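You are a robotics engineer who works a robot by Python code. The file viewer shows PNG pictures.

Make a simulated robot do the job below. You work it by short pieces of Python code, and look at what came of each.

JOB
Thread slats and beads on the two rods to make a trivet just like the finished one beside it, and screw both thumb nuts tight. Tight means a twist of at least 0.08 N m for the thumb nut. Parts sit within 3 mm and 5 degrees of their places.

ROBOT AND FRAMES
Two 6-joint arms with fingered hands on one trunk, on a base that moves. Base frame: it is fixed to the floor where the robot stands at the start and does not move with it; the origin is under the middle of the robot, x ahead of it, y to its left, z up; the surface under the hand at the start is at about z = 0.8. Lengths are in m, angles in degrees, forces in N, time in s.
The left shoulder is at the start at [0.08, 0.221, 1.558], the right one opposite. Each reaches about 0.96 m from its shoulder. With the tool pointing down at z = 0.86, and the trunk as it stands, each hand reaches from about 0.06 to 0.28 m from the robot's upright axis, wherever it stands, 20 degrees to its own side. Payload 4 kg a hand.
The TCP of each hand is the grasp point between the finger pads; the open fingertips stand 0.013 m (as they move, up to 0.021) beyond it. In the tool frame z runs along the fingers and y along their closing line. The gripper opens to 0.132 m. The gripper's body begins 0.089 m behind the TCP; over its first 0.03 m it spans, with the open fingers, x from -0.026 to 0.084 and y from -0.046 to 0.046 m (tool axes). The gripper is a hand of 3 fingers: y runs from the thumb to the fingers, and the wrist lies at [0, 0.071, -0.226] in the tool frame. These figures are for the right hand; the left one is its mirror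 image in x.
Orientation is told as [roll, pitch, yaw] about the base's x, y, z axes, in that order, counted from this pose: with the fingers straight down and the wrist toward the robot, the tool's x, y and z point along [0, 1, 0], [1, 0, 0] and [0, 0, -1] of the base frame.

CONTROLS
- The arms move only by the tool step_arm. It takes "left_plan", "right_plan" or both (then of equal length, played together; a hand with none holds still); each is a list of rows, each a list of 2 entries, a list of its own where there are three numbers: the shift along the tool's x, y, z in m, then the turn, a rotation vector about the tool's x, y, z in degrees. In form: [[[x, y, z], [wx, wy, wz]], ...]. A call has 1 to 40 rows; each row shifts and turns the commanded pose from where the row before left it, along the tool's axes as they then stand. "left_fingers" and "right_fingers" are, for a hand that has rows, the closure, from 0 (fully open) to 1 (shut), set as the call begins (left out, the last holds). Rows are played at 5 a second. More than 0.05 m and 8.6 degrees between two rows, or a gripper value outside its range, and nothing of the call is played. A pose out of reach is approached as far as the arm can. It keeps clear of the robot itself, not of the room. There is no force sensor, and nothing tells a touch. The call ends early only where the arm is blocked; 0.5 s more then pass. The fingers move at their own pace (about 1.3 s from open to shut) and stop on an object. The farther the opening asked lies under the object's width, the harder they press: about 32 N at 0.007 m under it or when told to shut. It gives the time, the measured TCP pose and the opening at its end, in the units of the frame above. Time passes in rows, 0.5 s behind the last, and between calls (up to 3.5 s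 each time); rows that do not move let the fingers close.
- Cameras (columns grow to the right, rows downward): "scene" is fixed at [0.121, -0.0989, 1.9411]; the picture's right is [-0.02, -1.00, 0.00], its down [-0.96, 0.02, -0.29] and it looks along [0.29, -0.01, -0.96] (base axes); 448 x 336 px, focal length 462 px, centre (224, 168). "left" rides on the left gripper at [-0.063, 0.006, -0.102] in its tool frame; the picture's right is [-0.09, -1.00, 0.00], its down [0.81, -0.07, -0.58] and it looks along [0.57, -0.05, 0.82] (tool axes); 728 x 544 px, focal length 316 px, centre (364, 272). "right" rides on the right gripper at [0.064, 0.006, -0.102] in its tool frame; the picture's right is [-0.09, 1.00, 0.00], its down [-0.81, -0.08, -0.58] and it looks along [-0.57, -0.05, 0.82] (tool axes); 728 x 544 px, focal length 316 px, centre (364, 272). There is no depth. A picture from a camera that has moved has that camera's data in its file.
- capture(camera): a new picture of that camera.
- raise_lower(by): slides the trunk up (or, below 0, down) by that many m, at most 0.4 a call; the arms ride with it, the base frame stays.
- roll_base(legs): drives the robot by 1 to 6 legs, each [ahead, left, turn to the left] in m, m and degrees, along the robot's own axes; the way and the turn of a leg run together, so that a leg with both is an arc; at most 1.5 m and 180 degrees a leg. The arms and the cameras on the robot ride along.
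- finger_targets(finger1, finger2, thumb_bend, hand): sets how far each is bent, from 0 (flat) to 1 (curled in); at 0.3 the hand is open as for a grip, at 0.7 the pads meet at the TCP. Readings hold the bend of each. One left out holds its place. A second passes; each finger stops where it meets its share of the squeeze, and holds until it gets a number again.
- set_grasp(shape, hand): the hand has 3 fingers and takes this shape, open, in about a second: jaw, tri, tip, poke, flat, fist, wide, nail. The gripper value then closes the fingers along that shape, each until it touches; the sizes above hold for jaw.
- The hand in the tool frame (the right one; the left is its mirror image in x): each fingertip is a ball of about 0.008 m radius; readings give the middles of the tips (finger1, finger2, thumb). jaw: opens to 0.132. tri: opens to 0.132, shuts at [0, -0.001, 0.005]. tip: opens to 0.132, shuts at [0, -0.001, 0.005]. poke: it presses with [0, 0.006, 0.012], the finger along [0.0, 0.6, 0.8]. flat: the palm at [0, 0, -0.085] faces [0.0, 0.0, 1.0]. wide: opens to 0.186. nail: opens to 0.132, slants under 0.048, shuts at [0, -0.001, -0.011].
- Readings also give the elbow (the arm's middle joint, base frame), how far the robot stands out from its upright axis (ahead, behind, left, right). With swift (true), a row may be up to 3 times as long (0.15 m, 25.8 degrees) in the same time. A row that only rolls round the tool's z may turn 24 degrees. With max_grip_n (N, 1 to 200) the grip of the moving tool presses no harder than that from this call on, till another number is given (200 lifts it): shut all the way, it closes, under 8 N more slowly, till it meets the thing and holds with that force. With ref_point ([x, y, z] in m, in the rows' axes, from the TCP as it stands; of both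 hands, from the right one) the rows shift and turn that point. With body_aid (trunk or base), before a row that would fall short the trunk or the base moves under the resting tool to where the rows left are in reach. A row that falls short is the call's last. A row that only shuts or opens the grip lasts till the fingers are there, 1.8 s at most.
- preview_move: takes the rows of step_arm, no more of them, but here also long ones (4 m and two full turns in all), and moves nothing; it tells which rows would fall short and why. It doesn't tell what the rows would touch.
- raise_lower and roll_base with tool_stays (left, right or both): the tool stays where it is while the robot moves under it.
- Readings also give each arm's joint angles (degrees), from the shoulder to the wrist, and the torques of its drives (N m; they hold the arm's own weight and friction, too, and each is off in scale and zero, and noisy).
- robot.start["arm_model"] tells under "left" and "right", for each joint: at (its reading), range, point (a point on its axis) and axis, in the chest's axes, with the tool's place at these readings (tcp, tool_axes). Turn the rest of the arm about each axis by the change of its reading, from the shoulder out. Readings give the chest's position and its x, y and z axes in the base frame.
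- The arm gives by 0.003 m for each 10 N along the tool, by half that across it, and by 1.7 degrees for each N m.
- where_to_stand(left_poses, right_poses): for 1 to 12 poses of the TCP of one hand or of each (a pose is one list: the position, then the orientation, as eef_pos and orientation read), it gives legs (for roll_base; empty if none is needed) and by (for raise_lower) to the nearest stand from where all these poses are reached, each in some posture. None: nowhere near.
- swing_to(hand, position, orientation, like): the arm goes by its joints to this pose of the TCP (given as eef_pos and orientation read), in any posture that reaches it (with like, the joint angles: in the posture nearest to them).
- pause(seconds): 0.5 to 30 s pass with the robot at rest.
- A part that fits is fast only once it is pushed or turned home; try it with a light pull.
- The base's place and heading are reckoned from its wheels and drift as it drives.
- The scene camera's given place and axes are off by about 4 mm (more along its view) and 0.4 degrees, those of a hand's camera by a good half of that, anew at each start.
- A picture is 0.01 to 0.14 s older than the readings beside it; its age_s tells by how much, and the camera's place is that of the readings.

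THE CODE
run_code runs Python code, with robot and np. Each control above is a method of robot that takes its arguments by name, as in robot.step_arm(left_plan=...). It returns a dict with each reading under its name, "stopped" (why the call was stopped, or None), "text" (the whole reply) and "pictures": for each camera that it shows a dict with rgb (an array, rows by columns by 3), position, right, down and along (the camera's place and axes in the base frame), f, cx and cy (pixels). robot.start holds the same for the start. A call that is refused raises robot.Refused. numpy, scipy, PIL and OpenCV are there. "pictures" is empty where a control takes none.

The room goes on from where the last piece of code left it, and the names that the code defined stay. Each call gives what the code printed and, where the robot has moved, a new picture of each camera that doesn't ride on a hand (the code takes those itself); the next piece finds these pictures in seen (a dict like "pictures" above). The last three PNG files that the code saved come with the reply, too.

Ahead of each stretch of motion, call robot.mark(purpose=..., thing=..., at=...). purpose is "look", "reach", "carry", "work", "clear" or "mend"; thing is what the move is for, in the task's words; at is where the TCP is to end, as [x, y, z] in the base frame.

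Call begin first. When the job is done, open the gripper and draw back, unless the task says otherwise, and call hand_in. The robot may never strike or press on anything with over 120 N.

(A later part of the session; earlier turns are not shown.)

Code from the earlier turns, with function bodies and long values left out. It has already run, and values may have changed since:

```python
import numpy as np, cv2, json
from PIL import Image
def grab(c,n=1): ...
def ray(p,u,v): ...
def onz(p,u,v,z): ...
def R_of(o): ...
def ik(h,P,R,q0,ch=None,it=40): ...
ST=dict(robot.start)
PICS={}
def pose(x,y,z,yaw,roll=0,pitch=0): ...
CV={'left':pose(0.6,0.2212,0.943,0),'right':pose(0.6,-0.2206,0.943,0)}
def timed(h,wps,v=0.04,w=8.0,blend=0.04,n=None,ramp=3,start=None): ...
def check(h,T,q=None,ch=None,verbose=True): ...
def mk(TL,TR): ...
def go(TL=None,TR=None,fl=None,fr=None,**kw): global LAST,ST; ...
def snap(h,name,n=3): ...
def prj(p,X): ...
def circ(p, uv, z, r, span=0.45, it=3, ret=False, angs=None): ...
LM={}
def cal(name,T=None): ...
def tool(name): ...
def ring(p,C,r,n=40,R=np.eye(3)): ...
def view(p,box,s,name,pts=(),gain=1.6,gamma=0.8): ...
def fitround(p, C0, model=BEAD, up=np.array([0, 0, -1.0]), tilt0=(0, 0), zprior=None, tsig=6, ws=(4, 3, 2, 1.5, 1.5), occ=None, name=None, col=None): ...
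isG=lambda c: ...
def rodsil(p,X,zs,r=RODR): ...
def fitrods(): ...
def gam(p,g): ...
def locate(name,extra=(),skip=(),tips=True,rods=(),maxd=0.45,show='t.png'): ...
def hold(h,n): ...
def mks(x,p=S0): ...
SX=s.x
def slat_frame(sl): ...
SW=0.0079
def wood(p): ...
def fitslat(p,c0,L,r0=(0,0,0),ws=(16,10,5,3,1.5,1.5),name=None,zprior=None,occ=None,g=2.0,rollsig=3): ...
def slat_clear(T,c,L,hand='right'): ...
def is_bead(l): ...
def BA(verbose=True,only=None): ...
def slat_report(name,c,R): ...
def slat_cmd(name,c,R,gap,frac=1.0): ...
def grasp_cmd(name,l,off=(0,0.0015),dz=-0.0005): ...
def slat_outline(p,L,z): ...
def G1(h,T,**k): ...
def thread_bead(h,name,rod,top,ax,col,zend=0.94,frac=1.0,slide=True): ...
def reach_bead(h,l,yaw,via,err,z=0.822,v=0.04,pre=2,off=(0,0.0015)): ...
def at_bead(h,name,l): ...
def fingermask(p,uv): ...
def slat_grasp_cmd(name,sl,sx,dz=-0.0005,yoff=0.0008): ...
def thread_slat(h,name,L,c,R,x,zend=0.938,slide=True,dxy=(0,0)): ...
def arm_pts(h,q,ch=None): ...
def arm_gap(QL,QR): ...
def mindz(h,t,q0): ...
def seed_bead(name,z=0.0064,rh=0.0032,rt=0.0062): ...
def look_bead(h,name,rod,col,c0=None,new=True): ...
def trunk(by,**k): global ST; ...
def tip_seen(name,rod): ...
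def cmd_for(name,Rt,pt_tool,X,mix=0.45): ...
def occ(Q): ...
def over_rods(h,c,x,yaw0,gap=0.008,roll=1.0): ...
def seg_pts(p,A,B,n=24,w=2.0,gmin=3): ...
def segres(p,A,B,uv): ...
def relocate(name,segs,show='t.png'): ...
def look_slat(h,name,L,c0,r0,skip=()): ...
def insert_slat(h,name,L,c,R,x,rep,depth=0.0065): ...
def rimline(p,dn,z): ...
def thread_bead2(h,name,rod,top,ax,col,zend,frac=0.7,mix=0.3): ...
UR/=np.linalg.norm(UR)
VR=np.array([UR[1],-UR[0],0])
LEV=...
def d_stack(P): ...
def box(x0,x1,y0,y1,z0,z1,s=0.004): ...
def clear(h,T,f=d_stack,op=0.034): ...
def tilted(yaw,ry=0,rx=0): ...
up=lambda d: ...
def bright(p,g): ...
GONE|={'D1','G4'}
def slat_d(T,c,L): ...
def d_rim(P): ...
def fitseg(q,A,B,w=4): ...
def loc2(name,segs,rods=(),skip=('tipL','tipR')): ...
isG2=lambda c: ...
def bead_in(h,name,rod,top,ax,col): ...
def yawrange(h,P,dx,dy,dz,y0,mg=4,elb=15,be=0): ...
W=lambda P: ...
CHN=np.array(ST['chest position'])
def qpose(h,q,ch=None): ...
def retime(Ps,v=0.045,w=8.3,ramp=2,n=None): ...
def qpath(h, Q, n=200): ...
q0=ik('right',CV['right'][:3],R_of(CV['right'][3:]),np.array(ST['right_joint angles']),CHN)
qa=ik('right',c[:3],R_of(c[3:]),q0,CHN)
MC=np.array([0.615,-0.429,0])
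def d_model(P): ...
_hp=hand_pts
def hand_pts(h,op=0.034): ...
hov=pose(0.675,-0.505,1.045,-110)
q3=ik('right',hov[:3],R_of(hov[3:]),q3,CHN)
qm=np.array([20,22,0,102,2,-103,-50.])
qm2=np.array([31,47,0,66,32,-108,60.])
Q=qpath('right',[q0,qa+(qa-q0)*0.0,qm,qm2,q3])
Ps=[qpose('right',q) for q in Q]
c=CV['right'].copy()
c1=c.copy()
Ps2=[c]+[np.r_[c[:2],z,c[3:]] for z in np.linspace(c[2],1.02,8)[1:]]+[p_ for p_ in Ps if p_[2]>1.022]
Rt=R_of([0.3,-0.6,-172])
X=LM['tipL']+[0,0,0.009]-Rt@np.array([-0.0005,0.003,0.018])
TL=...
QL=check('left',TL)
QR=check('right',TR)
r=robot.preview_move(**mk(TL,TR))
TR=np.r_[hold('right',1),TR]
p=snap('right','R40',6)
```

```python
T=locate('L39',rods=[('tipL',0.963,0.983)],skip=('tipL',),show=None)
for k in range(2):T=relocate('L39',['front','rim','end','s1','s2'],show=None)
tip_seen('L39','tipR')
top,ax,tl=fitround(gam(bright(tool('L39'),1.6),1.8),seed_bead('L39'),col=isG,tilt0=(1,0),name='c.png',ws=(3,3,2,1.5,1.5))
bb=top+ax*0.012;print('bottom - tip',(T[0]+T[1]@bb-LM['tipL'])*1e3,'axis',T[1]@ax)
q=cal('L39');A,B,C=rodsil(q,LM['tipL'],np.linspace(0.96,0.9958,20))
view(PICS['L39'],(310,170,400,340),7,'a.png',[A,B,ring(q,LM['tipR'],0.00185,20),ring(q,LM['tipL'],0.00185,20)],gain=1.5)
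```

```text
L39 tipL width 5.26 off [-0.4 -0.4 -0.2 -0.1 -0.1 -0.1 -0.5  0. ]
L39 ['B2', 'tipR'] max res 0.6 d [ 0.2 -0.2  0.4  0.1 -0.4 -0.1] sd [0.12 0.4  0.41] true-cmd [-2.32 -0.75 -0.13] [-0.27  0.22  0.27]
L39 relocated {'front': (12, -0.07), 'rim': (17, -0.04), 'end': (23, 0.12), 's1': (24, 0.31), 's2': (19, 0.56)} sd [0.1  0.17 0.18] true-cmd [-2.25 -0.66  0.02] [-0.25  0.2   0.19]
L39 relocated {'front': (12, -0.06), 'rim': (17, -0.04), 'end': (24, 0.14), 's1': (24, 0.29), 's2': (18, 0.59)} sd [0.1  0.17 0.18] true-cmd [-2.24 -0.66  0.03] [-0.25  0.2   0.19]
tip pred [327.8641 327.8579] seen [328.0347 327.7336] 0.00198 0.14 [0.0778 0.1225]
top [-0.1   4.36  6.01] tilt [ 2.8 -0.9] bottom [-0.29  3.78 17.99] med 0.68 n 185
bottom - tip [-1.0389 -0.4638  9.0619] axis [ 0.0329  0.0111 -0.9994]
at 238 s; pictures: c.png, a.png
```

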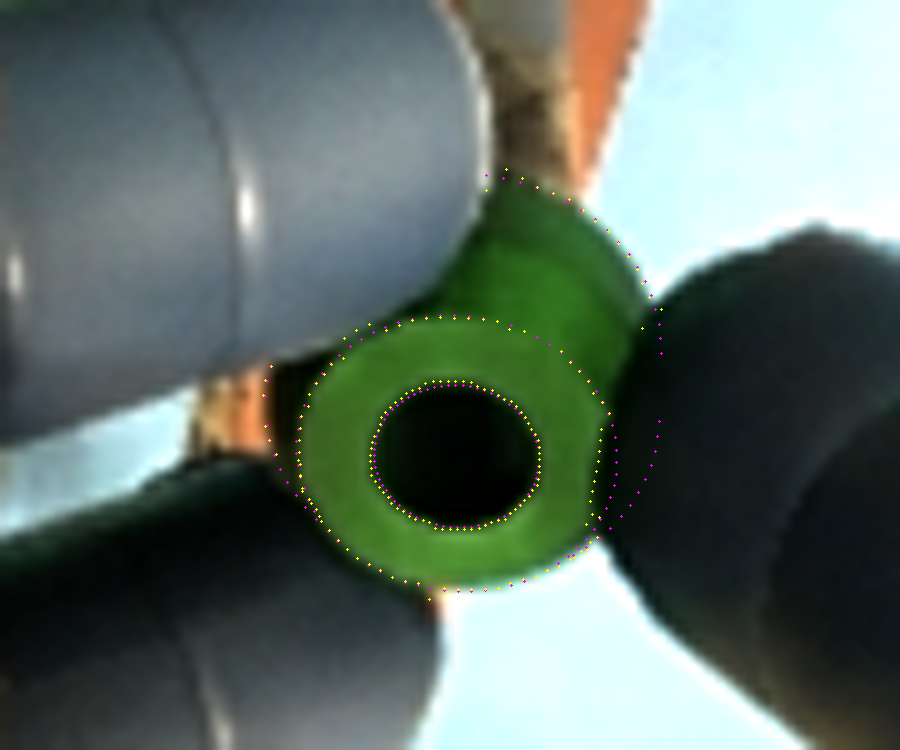

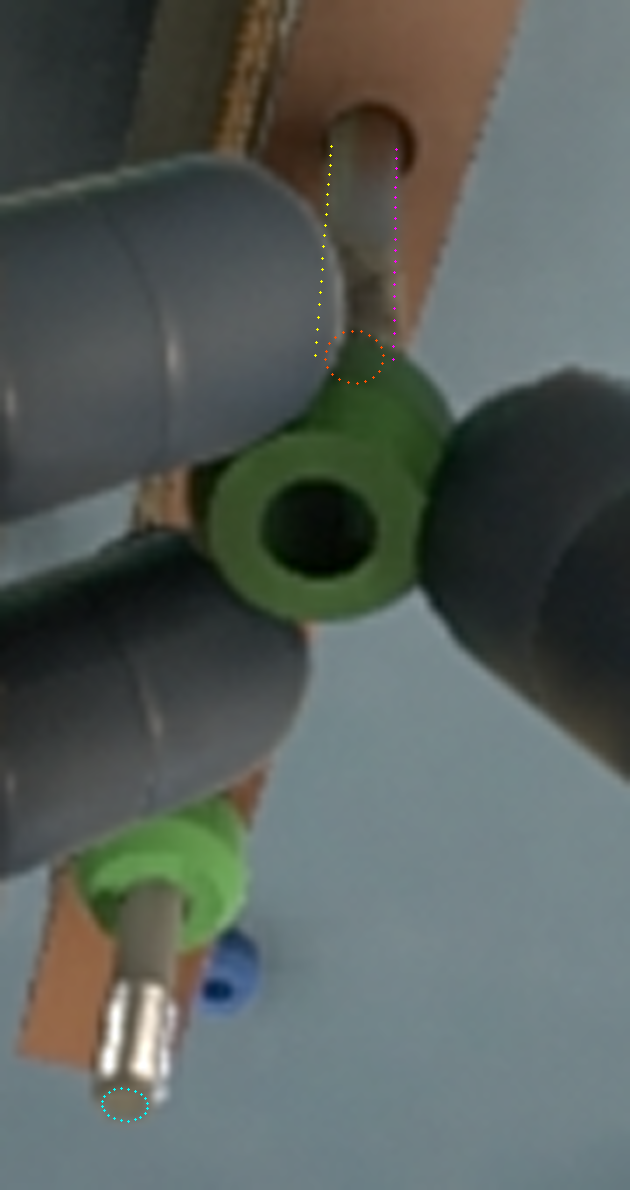

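```python
SEGS=['front','rim','end','s1','s2']
print(thread_bead2('left','L39','tipL',top,ax,isG,0.9805,frac=0.7,mix=0.2))
```

```text
left cmd [   0.4698   -0.126     1.0071    0.5538   -1.971  -172.0014] err mm [-1.4 -0.9  0.6] deg [-0.1 -0.2  0.2] w 0.0062 q [-47.5, 19.6, 0.0, 100.8, -30.5, -95.0, -133.6]
t 240.0 chest [0.0039, -0.0032, 1.4375] stopped None
L39i ['B2'] max res 0.7 d [-0.2  0.2 -0.3  0.9  0.3 -0.3] sd [0.4  0.49 0.49] true-cmd [-2.16 -0.61  0.62] [-0.14 -0.14  0.2 ]
L39i relocated {'front': (12, -0.01), 'rim': (15, -0.03), 'end': (24, 0.01), 's1': (18, -0.02), 's2': (18, 0.24)} sd [0.17 0.18 0.22] true-cmd [-1.78 -0.62  0.52] [-0.15 -0.03  0.2 ]
L39i relocated {'front': (12, -0.01), 'rim': (15, -0.03), 'end': (24, -0.0), 's1': (18, 0.0), 's2': (18, 0.24)} sd [0.17 0.18 0.22] true-cmd [-1.76 -0.62  0.53] [-0.15 -0.03  0.2 ]
L39i relocated {'front': (12, -0.01), 'rim': (15, -0.03), 'end': (24, 0.0), 's1': (18, -0.01), 's2': (18, 0.25)} sd [0.17 0.18 0.22] true-cmd [-1.76 -0.62  0.53] [-0.15 -0.03  0.2 ]
top [-0.16  4.37  5.96] tilt [2.9 0.1] bottom [-0.14  3.76 17.94] med 0.63 n 185
bottom-tip [ 0.4435  0.1013 -5.9704] shift px [-0.0161 -0.0625] turn 0.99691011050871
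left cmd [   0.4698   -0.126     0.9805    0.5538   -1.971  -172.0014] err mm [-1.6 -0.4 -0.8] deg [-0.1 -0.2  0.2] w 0.0062 q [-47.5, 18.1, 0.0, 98.1, -30.3, -91.5, -131.6]
t 241.4 chest [0.0039, -0.0033, 1.4375] stopped None
True
at 241 s; pictures: scene, b.png, c.png
```

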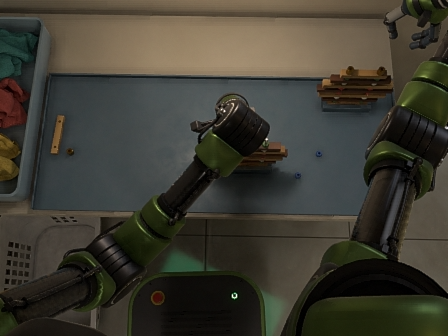

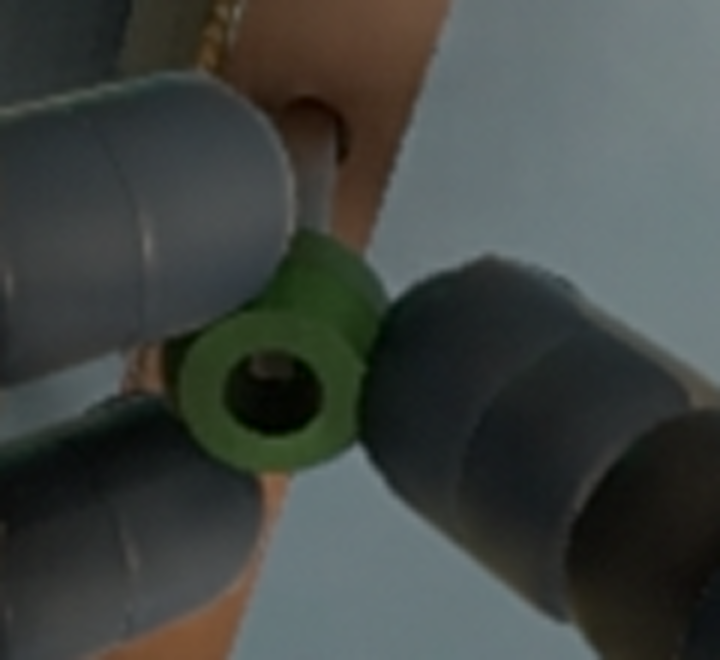

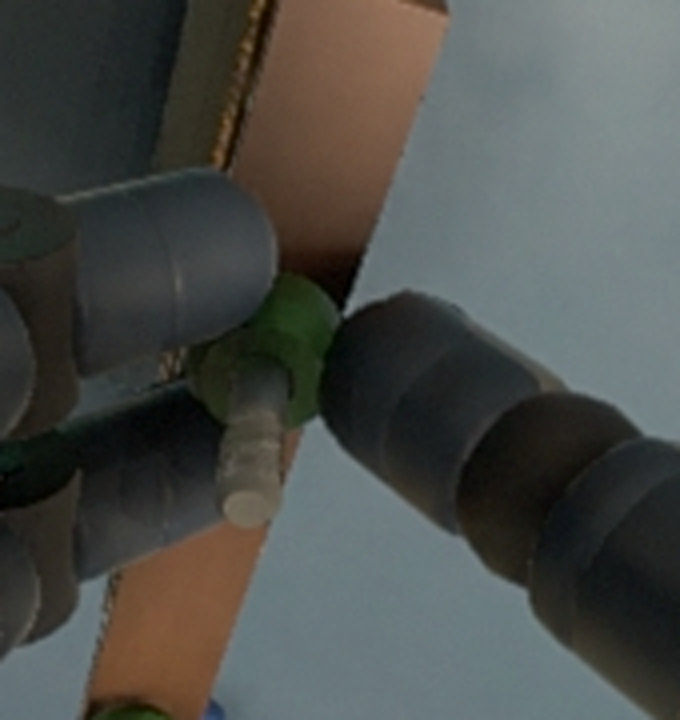

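```python
X0=np.array([0.575,0.375,0.87]);out=[]
for n_,p_ in PICS.items():
    if 'hand' not in p_: continue
    q=cal(n_);d=X0-q['position']
    if d@q['along']>0.02:
        uv=prj(q,X0)
        if 0<uv[0]<728 and 0<uv[1]<500: out.append((round(np.linalg.norm(d),3),n_,uv.round(0).tolist(),q['position'].round(3).tolist()))
for o in sorted(out)[:25]:print(o)
```

```text
(np.float64(0.28), 'L0', [378.0, 365.0], [0.607, 0.158, 1.044])
(np.float64(0.611), 'R15', [322.0, 481.0], [0.465, -0.177, 1.108])
(np.float64(0.617), 'R14', [323.0, 473.0], [0.466, -0.178, 1.12])
(np.float64(0.623), 'R13', [330.0, 454.0], [0.461, -0.179, 1.131])
(np.float64(0.633), 'R24i', [327.0, 486.0], [0.461, -0.199, 1.11])
(np.float64(0.641), 'R19i', [330.0, 481.0], [0.457, -0.208, 1.109])
(np.float64(0.641), 'R24', [331.0, 469.0], [0.458, -0.201, 1.125])
(np.float64(0.648), 'R19', [329.0, 472.0], [0.458, -0.209, 1.125])
(np.float64(0.687), 'R39d', [445.0, 492.0], [0.444, -0.265, 1.083])
(np.float64(0.695), 'R21i', [417.0, 488.0], [0.449, -0.265, 1.11])
(np.float64(0.695), 'R39', [440.0, 475.0], [0.443, -0.264, 1.108])
(np.float64(0.698), 'R7', [413.0, 466.0], [0.448, -0.269, 1.107])
(np.float64(0.699), 'R21', [418.0, 475.0], [0.443, -0.263, 1.123])
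(np.float64(0.699), 'R38', [439.0, 469.0], [0.443, -0.265, 1.119])
(np.float64(0.702), 'R31', [437.0, 472.0], [0.437, -0.271, 1.107])
(np.float64(0.702), 'R6', [412.0, 460.0], [0.448, -0.27, 1.116])
(np.float64(0.704), 'R37', [437.0, 453.0], [0.439, -0.267, 1.124])
(np.float64(0.705), 'R29', [442.0, 481.0], [0.432, -0.266, 1.125])
(np.float64(0.705), 'R5', [418.0, 470.0], [0.44, -0.261, 1.143])
(np.float64(0.706), 'R30', [436.0, 467.0], [0.436, -0.271, 1.117])
at 241 s; pictures: none, as the robot has not moved
```

```python
q=cal('L0');S=mks(SX,grab('scene',6))
def line(y0,z,x0=0.45,x1=0.68): return np.array([[x,y0-0.045*(x-0.575),z] for x in np.linspace(x0,x1,24)])
L_=[line(0.372,0.87),line(0.385,0.87),line(0.372,0.85)]
view(PICS['L0'],(200,220,600,480),3,'a.png',[prj(q,l) for l in L_],gain=1.3)
view(S,(0,60,110,220),8,'b.png',[prj(S,l) for l in L_],gain=1.6)
view(PICS['R37'],(340,370,490,490),8,'c.png',[prj(cal('R37'),l) for l in L_],gain=1.4)
```

```text
at 241 s; pictures: a.png, b.png, c.png
```

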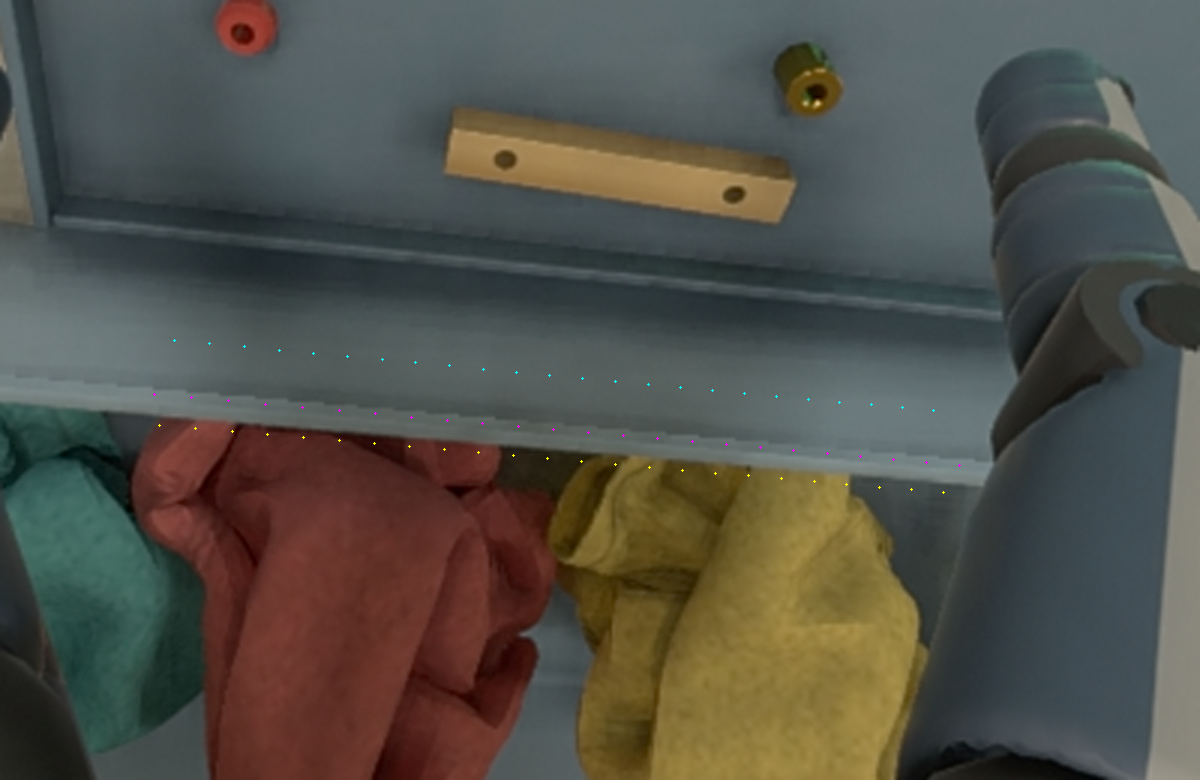

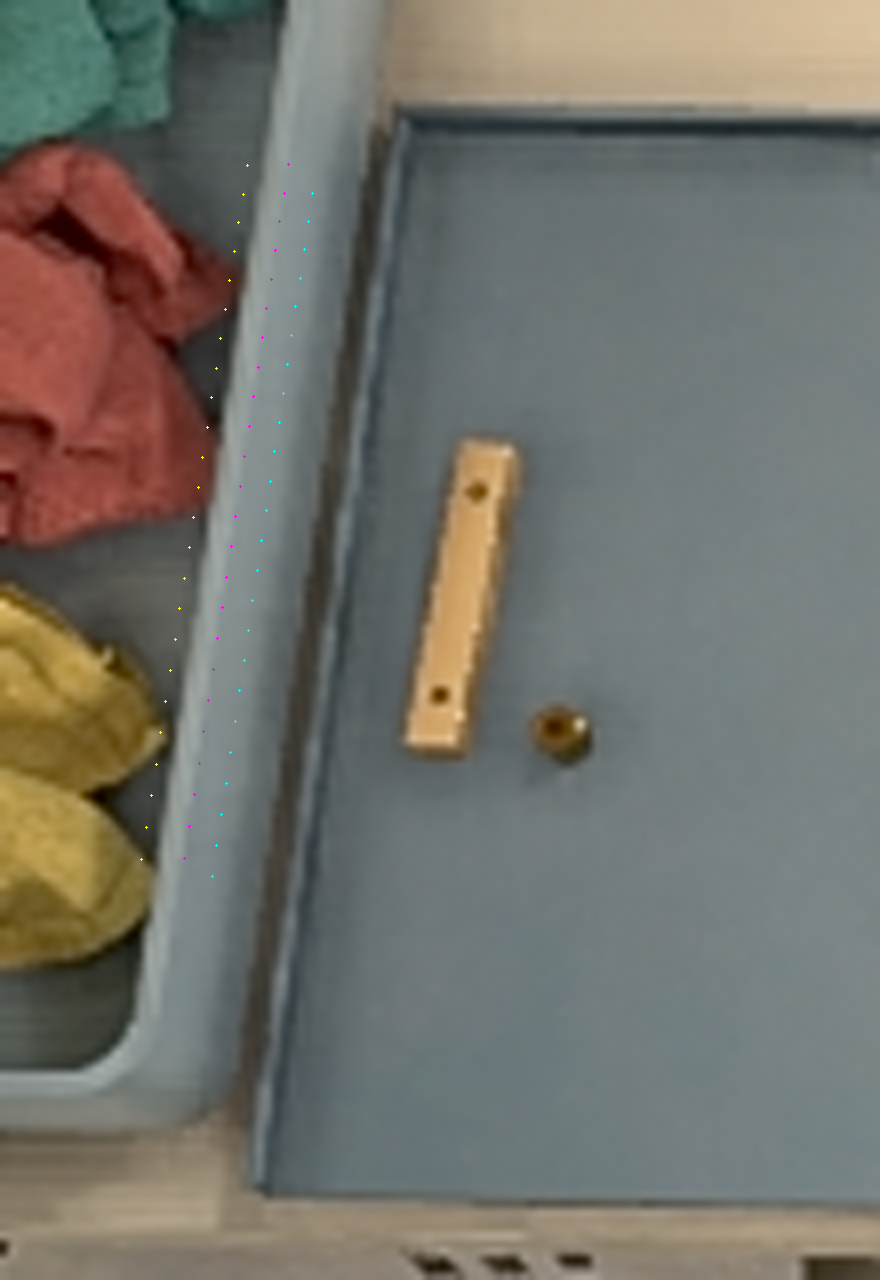

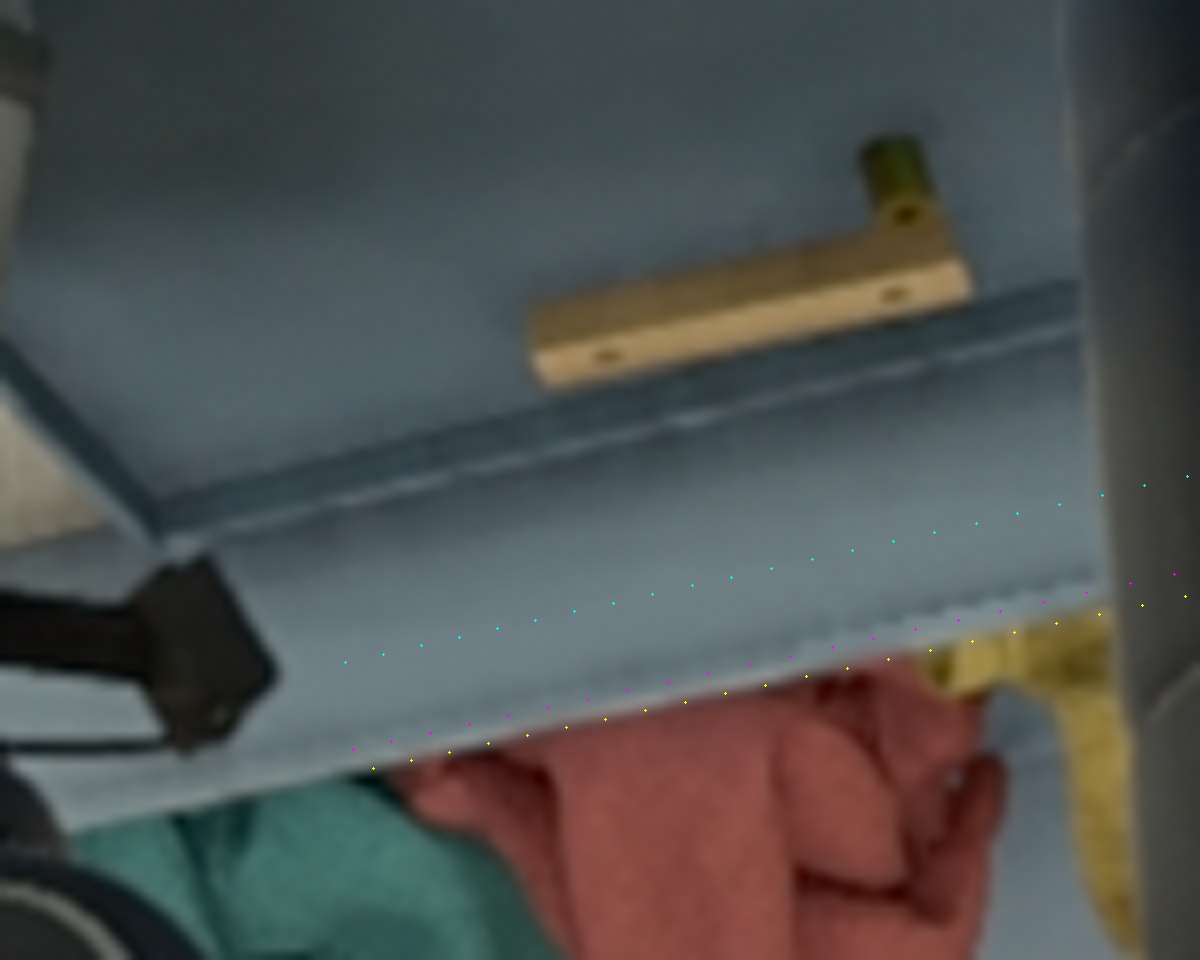

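```python
ims=[]
for n_ in('L30','L31','L0'):
    q=tool(n_);g=np.array([[-0.011,y,z] for y in np.arange(-0.09,0.001,0.01) for z in np.arange(-0.07,0.021,0.01)])
    g2=np.array([[-0.011,-0.05,z] for z in np.arange(-0.07,0.021,0.002)]+[[-0.011,y,-0.04] for y in np.arange(-0.09,0.0,0.002)])
    ims.append(view(PICS[n_],(370,190,728,520),3,None,[prj(q,g2),prj(q,g)],gain=2.0));print(n_,PICS[n_]['tips'])
Image.fromarray(ims[0]).save('a.png');Image.fromarray(ims[1]).save('b.png');Image.fromarray(ims[2]).save('c.png')
```

```text
L30 [[-0.0124  0.0245  0.0049]
 [ 0.0131  0.0246  0.0062]
 [-0.0006 -0.0255  0.0047]]
L31 [[-0.0117  0.0154  0.0053]
 [ 0.0119  0.0139  0.0061]
 [-0.0002 -0.014   0.0042]]
L0 [[-0.012   0.0734  0.0052]
 [ 0.0121  0.0738  0.0051]
 [ 0.     -0.0747  0.0041]]
at 241 s; pictures: a.png, b.png, c.png
```

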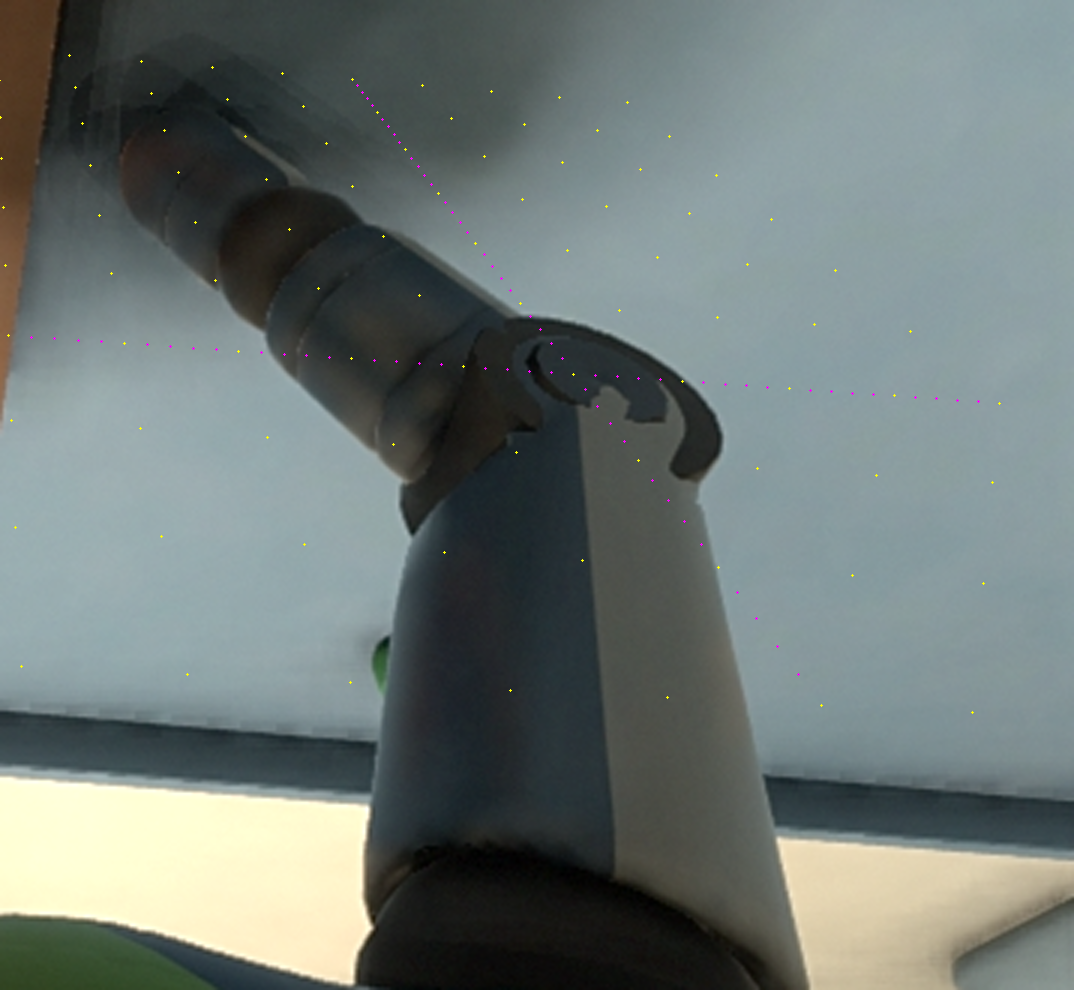

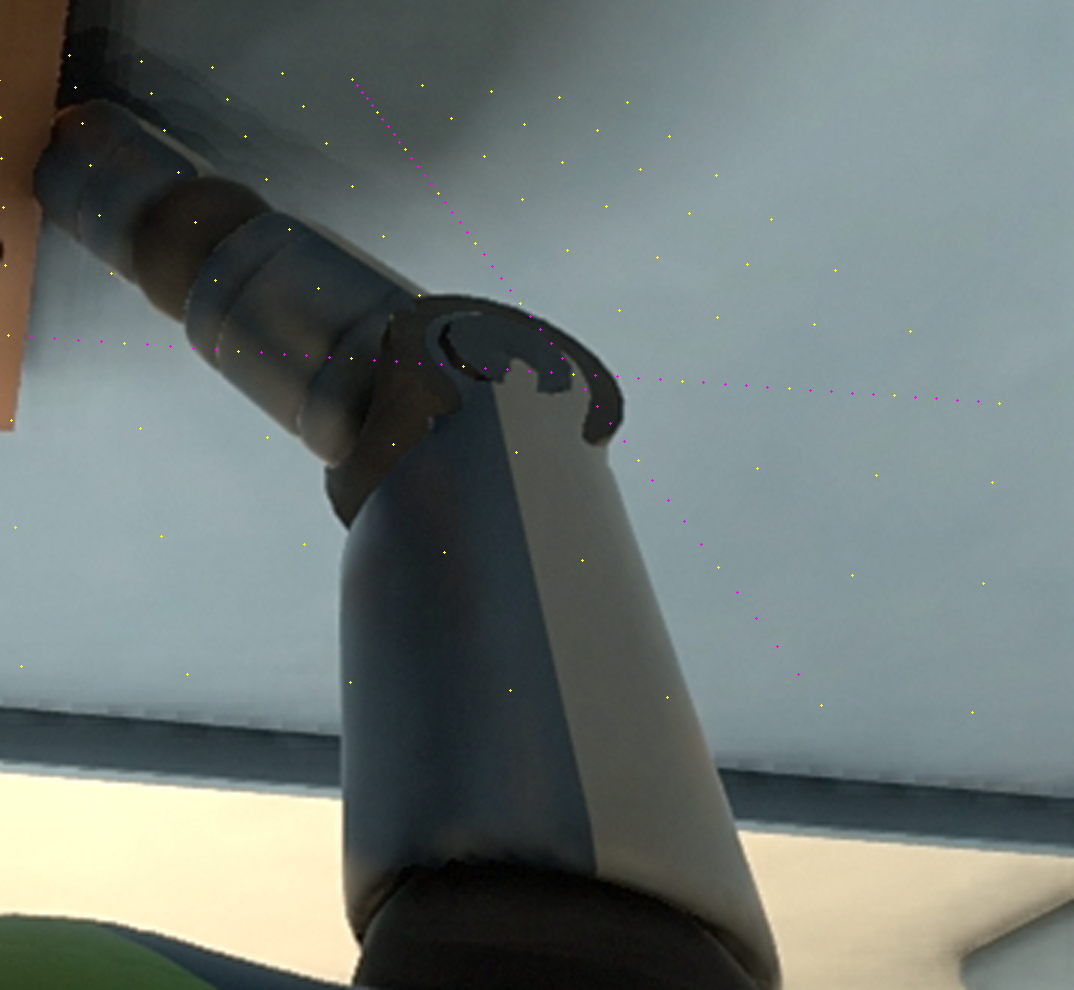

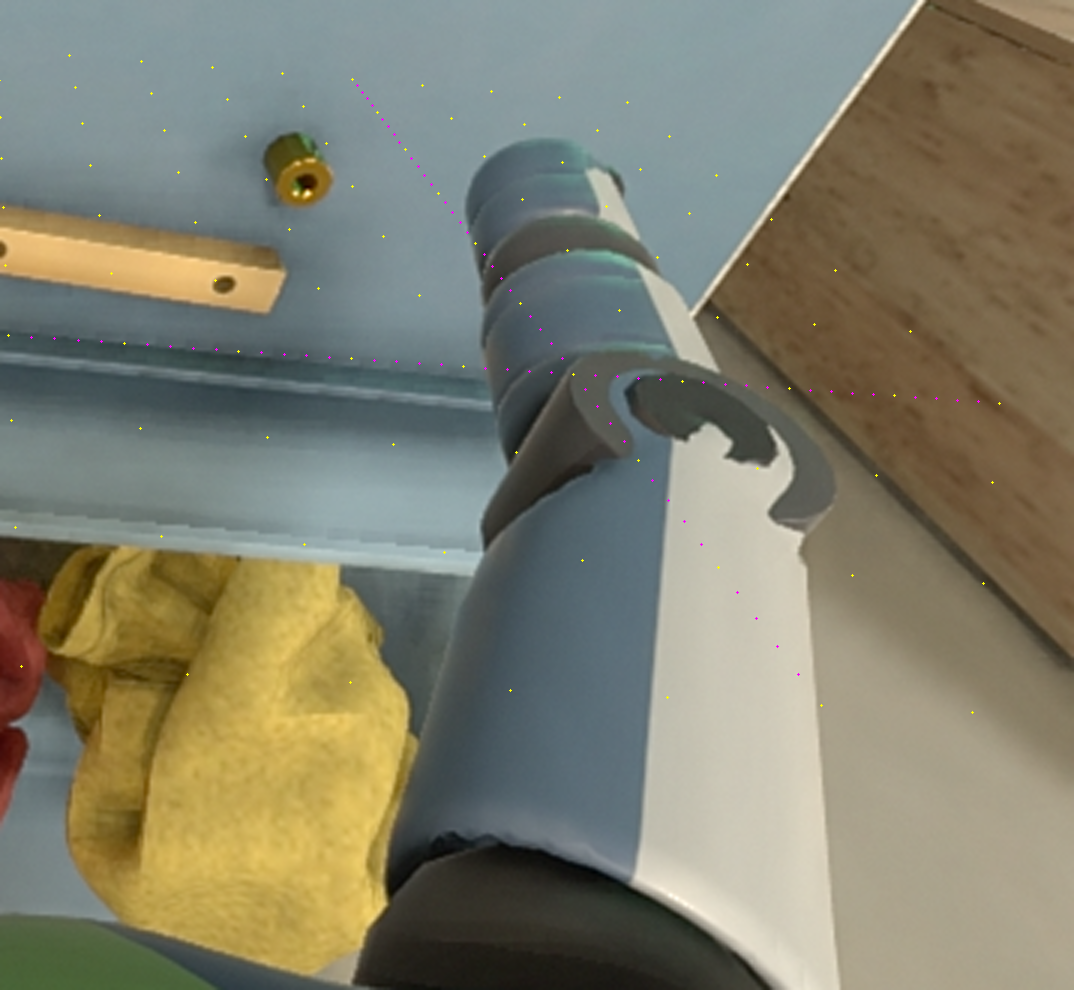

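```python
m,u=slat_frame('SS');yw=np.degrees(np.arctan2(u[1],u[0]))-90;print(m,yw)
X=m-R_of([0,0,yw])@[-0.015,-0.022,0];X[:2]-=[-0.0015,-0.0005];print(X)
c=CV['left'].copy();w1=c.copy();w1[2]=1.04
TL=np.r_[hold('left',3),timed('left',[w1,pose(0.53,0.12,1.02,-145),pose(X[0],X[1]-0.005,0.93,yw-3),pose(X[0],X[1],0.885,yw)],v=0.04,blend=[0.022,0.08,0.04])]
QL=check('left',TL);print(clear('left',TL,op=0.064));print(TL.round(3))
check('left',[pose(X[0],X[1],0.824,yw)],QL[-1])
def d_tub(P): return np.hypot(np.maximum(0,0.371-0.045*(P[:,0]-0.575)-P[:,1]),np.maximum(0,P[:,2]-0.872))
```

```text
[0.5534 0.3212 0.8176] -95.46645426811517
[0.5677 0.2983 0.8176]
left 20 rows; min margin 15.2 at 7 [ -38.   17.    0.  109.  -31. -100. -137.] end [   1.   16.    0.   84.  -40.  -94. -102.]
[ 20.2  20.2  20.2  25.   27.4  36.7  39.4  62.6  84.1 110.9 140.9 168.2 193.8 214.2 234.7 258.3 283.1 298.3 301.9 302.3]
[[   0.47    -0.126    0.98     0.554   -1.971 -172.001]
 [   0.47    -0.126    0.98     0.554   -1.971 -172.001]
 [   0.47    -0.126    0.98     0.554   -1.971 -172.001]
 [   0.47    -0.126    0.992    0.554   -1.971 -172.001]
 [   0.47    -0.126    1.014    0.554   -1.971 -172.001]
 [   0.474   -0.11     1.038    0.519   -1.846 -170.286]
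 [   0.483   -0.073    1.036    0.434   -1.544 -166.155]
 [   0.492   -0.035    1.033    0.349   -1.243 -162.025]
 [   0.501    0.003    1.03     0.264   -0.941 -157.895]
 [   0.51     0.04     1.026    0.18    -0.64  -153.765]
 [   0.52     0.078    1.022    0.104   -0.369 -149.07 ]
 [   0.528    0.115    1.014    0.048   -0.17  -143.09 ]
 [   0.536    0.151    1.002    0.013   -0.048 -135.858]
 [   0.544    0.183    0.987    0.      -0.002 -128.089]
 [   0.55     0.212    0.972    0.       0.    -120.319]
 [   0.556    0.241    0.957    0.       0.    -112.549]
 [   0.563    0.27     0.941    0.       0.    -104.779]
 [   0.567    0.291    0.917    0.       0.     -98.623]
 [   0.568    0.297    0.896    0.       0.     -96.209]
 [   0.568    0.298    0.885    0.       0.     -95.466]]
left 1 rows; min margin 29.3 at 0 [  1.  16.   0.  74. -40. -86. -95.] end [  1.  16.   0.  74. -40. -86. -95.]
at 241 s; pictures: none, as the robot has not moved
```

```python
robot.mark(purpose='reach',thing='short light slat',at=[0.568,0.298,0.824])
go(TL,None,fl=0.52)
p=snap('left','L40',6);view(p,(0,0,728,544),2,'a.png',gain=1.3);print(ST['left_fingertips'])
T=locate('L40',extra=('SSa','SSb'),show='t.png')
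```

```text
left cmd [  0.5677   0.2983   0.885    0.       0.     -95.4665] err mm [-1.1 -0.   1.1] deg [-0.2  0.2 -0.2] w 0.0626 q [1.1, 14.8, 0.0, 86.2, -39.5, -94.1, -102.2]
t 247.1 chest [0.0035, -0.0008, 1.4375] stopped None
[[-0.0119, 0.039, 0.0044], [0.0119, 0.0398, 0.0046], [-0.0001, -0.0404, 0.0049]]
L40 ['SSa', 'SSb'] max res 0.5 d [-0.5 -0.3 -0.7 -0.2  0.2  0.7] sd [0.13 0.13 0.35] true-cmd [-1.74  0.21  0.7 ] [-0.22  0.17 -0.17]
at 247 s; pictures: scene, a.png, t.png
```

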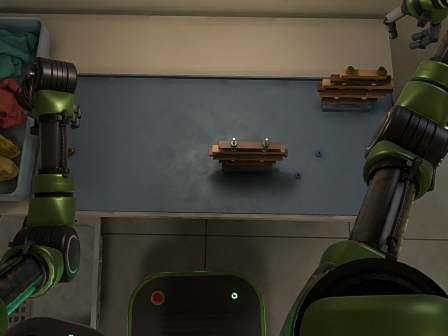

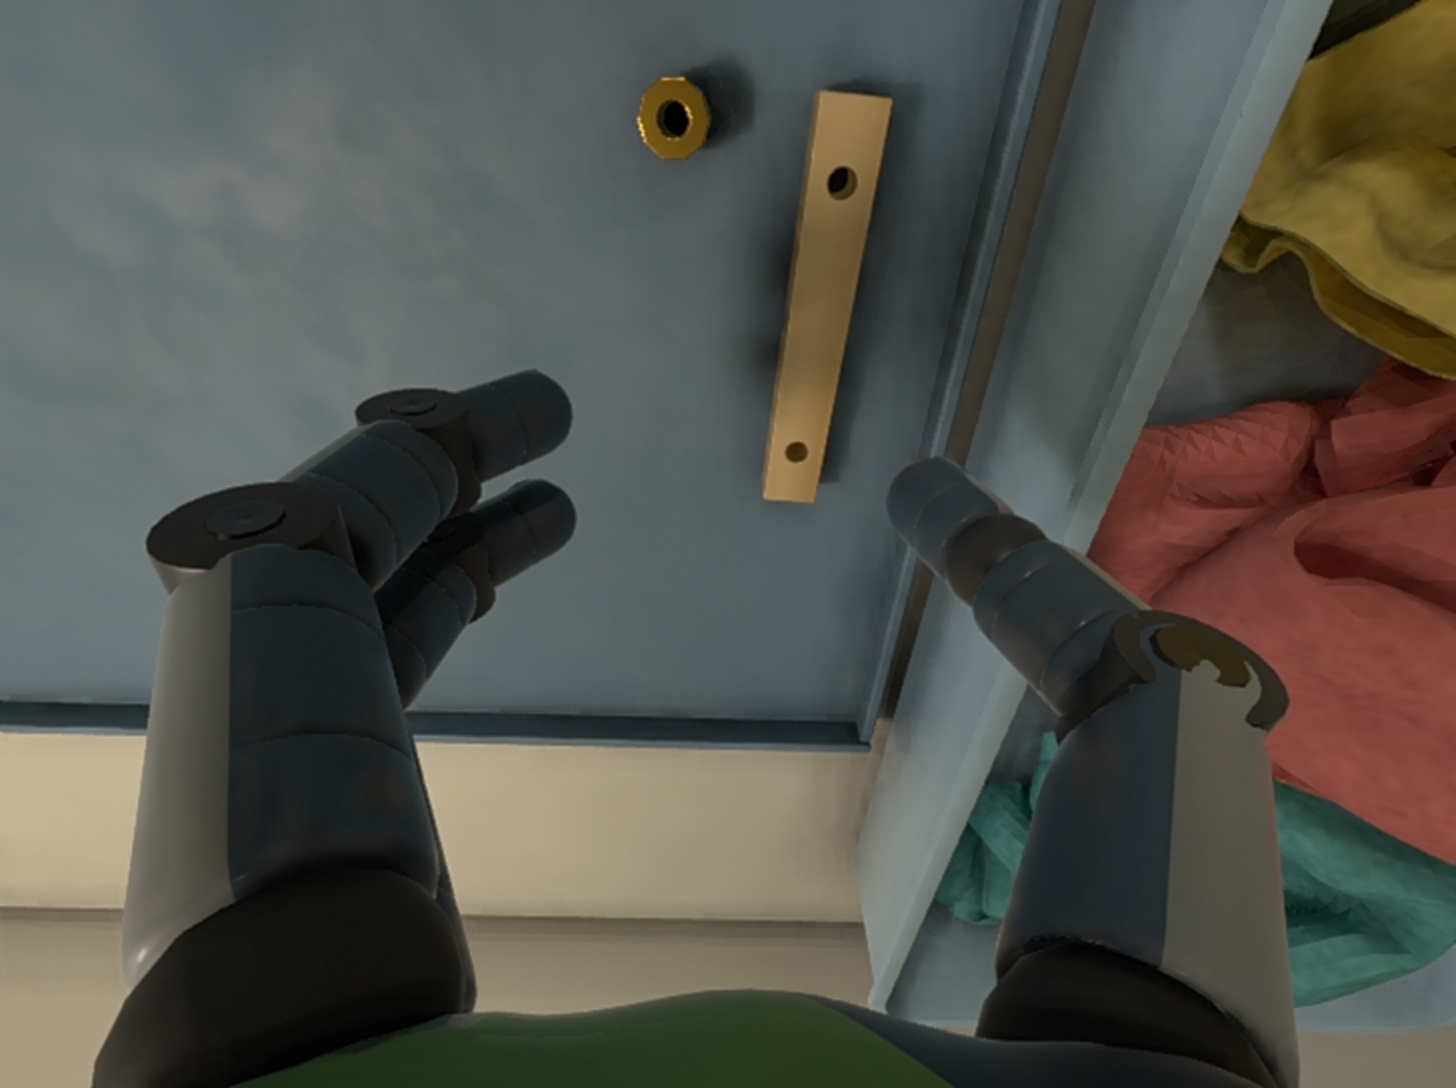

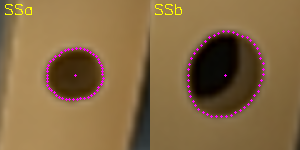

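```python
q=cal('L40');print(q['position'])
for nm,uv in dict(lip_out1=(1290/2,5),lip_out2=(1128/2,400/2),lip_in1=(1333/2,5),lip_in2=(1150/2,415/2),lip_side=(1150/2,300/2)).items():
    print(nm,[onz(q,*uv,z).round(4).tolist() for z in(0.86,0.87,0.88)])
print('tray rim',onz(q,1035/2,5,0.8196),onz(q,940/2,410/2,0.8196))
def tri(obs):
    A=np.zeros((3,3));b=np.zeros(3)
    for q_,uv in obs:
        d=ray(q_,*uv);d=d/np.linalg.norm(d);M=np.eye(3)-np.outer(d,d);A+=M;b+=M@q_['position']
    X=np.linalg.solve(A,b);return X,[np.round(prj(q_,X)-uv,2).tolist() for q_,uv in obs]
c1,r1,e1=circ(q,np.array([336.5,58.5]),0.823,0.0078,span=0.25);print(c1,r1,e1)
q0=cal('L0');c0,r0,e0=circ(q0,np.array([200+815/3,220+92/3]),0.823,0.0075,span=0.25);print(c0,r0,e0)
print(tri([(q,c1),(q0,c0),(cal('R37'),(340+906/8,370+214/8))]))
g=np.array([[-0.011,y,z] for y in np.arange(-0.09,0.001,0.01) for z in np.arange(-0.07,0.021,0.01)]);g2=np.array([[-0.011,-0.07,z] for z in np.arange(-0.07,0.021,0.002)])
view(PICS['L40'],(400,0,728,420),3,'a.png',[prj(tool('L40'),g2),prj(tool('L40'),g),prj(q,line(0.371,0.87)),prj(q,line(0.380,0.87))],gain=1.6)
view(PICS['L40'],(305,25,375,95),12,'b.png',gain=1.6)
view(PICS['R40'],(320,275,365,330),16,'c.png',gain=1.6)
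```

```text
[0.5027 0.2979 0.9875]
lip_out1 [[0.4916, 0.3848, 0.86], [0.4925, 0.378, 0.87], [0.4934, 0.3712, 0.88]]
lip_out2 [[0.5551, 0.3824, 0.86], [0.551, 0.3757, 0.87], [0.5469, 0.3691, 0.88]]
lip_in1 [[0.4917, 0.3915, 0.86], [0.4925, 0.3841, 0.87], [0.4934, 0.3768, 0.88]]
lip_in2 [[0.5585, 0.3883, 0.86], [0.5541, 0.3812, 0.87], [0.5498, 0.3741, 0.88]]
lip_side [[0.5347, 0.3794, 0.86], [0.5322, 0.373, 0.87], [0.5297, 0.3666, 0.88]]
tray rim [0.4878 0.3604 0.8196] [0.5743 0.3572 0.8196]
[336.696   59.9283] 0.0074777691178389465 0.08179055695288874
[471.4981 250.9789] 0.007482606558444024 0.13028472267422606
(array([0.5057, 0.2859, 0.8203]), [[0.06, -0.45], [0.18, 0.12], [-0.19, -0.02]])
at 247 s; pictures: a.png, b.png, c.png
```

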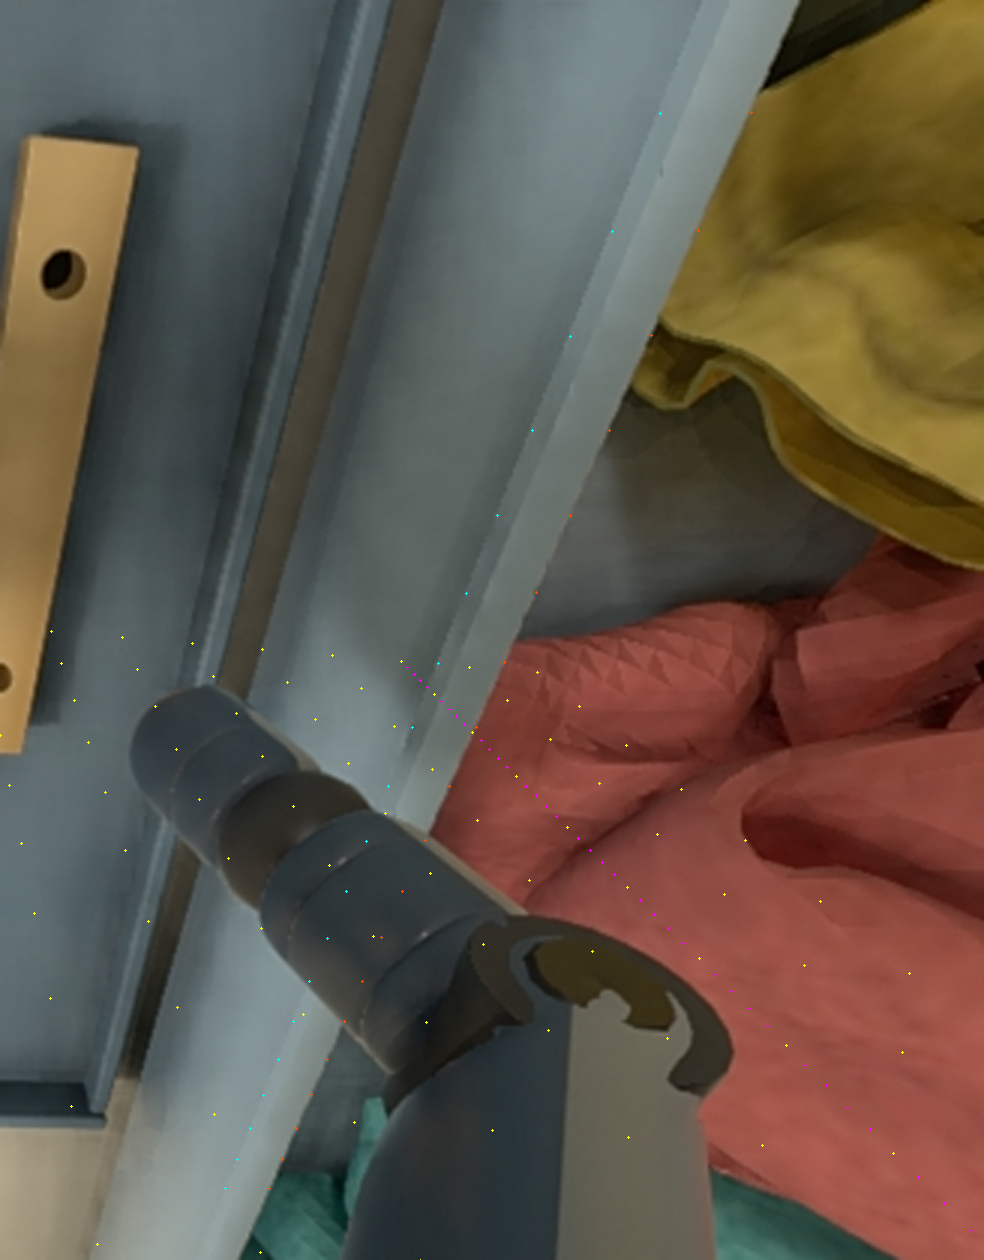

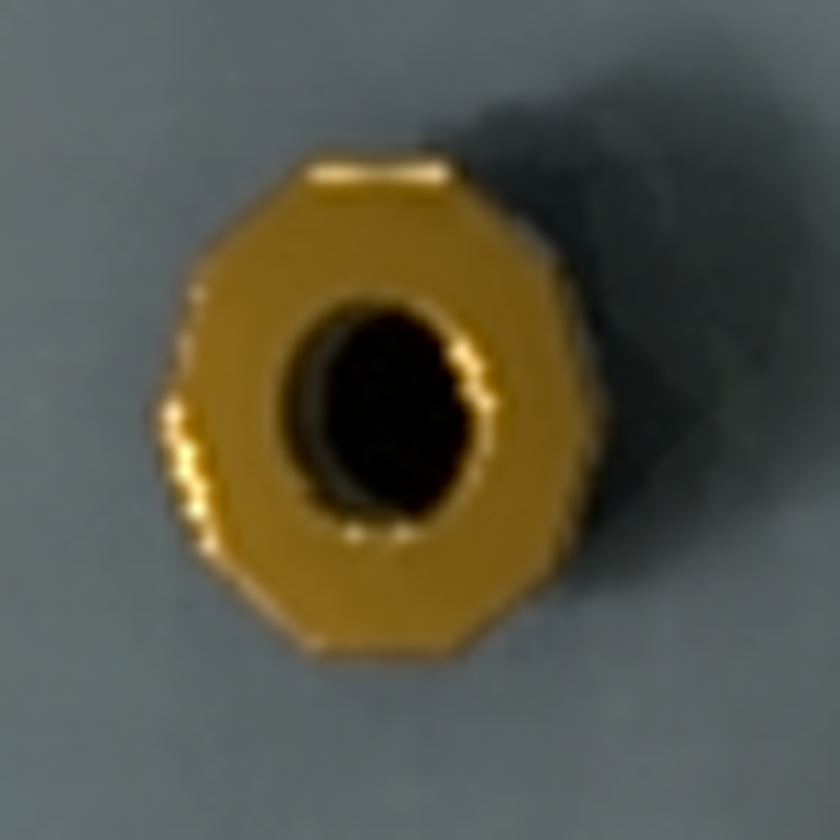

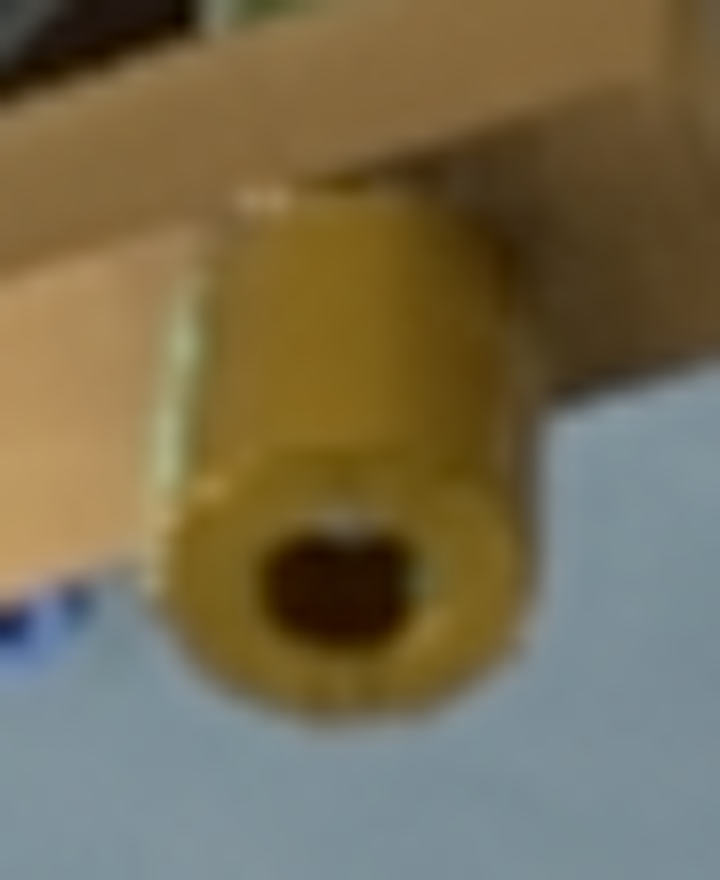

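```python
LM['N1']=np.array([0.5057,0.2859,0.8205])
c=CV['left'].copy();c[2]=0.8228
G1('left',timed('left',[c],v=0.022))
p=snap('left','L41',2);view(p,(0,0,728,544),1,'b.png',gain=1.5);T=locate('L41',extra=('SSa','SSb'),show=None);print(T[0],T[1].T@(m-T[0]))
if T[0][2]>0.8224 and T[0][2]<0.8250:
    G1('left',hold('left',7),f=1.0,max_grip_n=8)
    p=snap('left','L42',4);view(p,(0,0,728,544),2,'a.png',gain=1.5);print(ST['left_fingertips'])
```

```text
left cmd [  0.5677   0.2983   0.8228   0.       0.     -95.4665] err mm [-1.4  0.4  0.6] deg [-0.2  0.2 -0.2] w 0.0626 q [1.0, 15.0, 0.0, 75.7, -39.5, -86.2, -95.6]
t 248.7 chest [0.0035, -0.0007, 1.4375] stopped None
L41 ['SSa', 'SSb'] max res 0.3 d [ 0.6 -0.5  0.5  0.  -0.2  0.2] sd [0.07 0.07 0.19] true-cmd [-1.27 -0.25  0.8 ] [-0.2   0.17 -0.18]
[0.5665 0.2981 0.8236] [-0.0153 -0.0217  0.0059]
left cmd [  0.5677   0.2983   0.8228   0.       0.     -95.4665] err mm [-1.4  0.4  0.5] deg [-0.2  0.2 -0.2] w 0.0115 q [1.0, 15.0, 0.0, 75.7, -39.5, -86.2, -95.6]
t 251.9 chest [0.0035, -0.0007, 1.4375] stopped None
[[-0.0121, 0.0157, 0.0051], [0.0111, 0.0171, 0.0054], [-0.0004, -0.0116, 0.0043]]
at 252 s; pictures: scene, b.png, a.png
```

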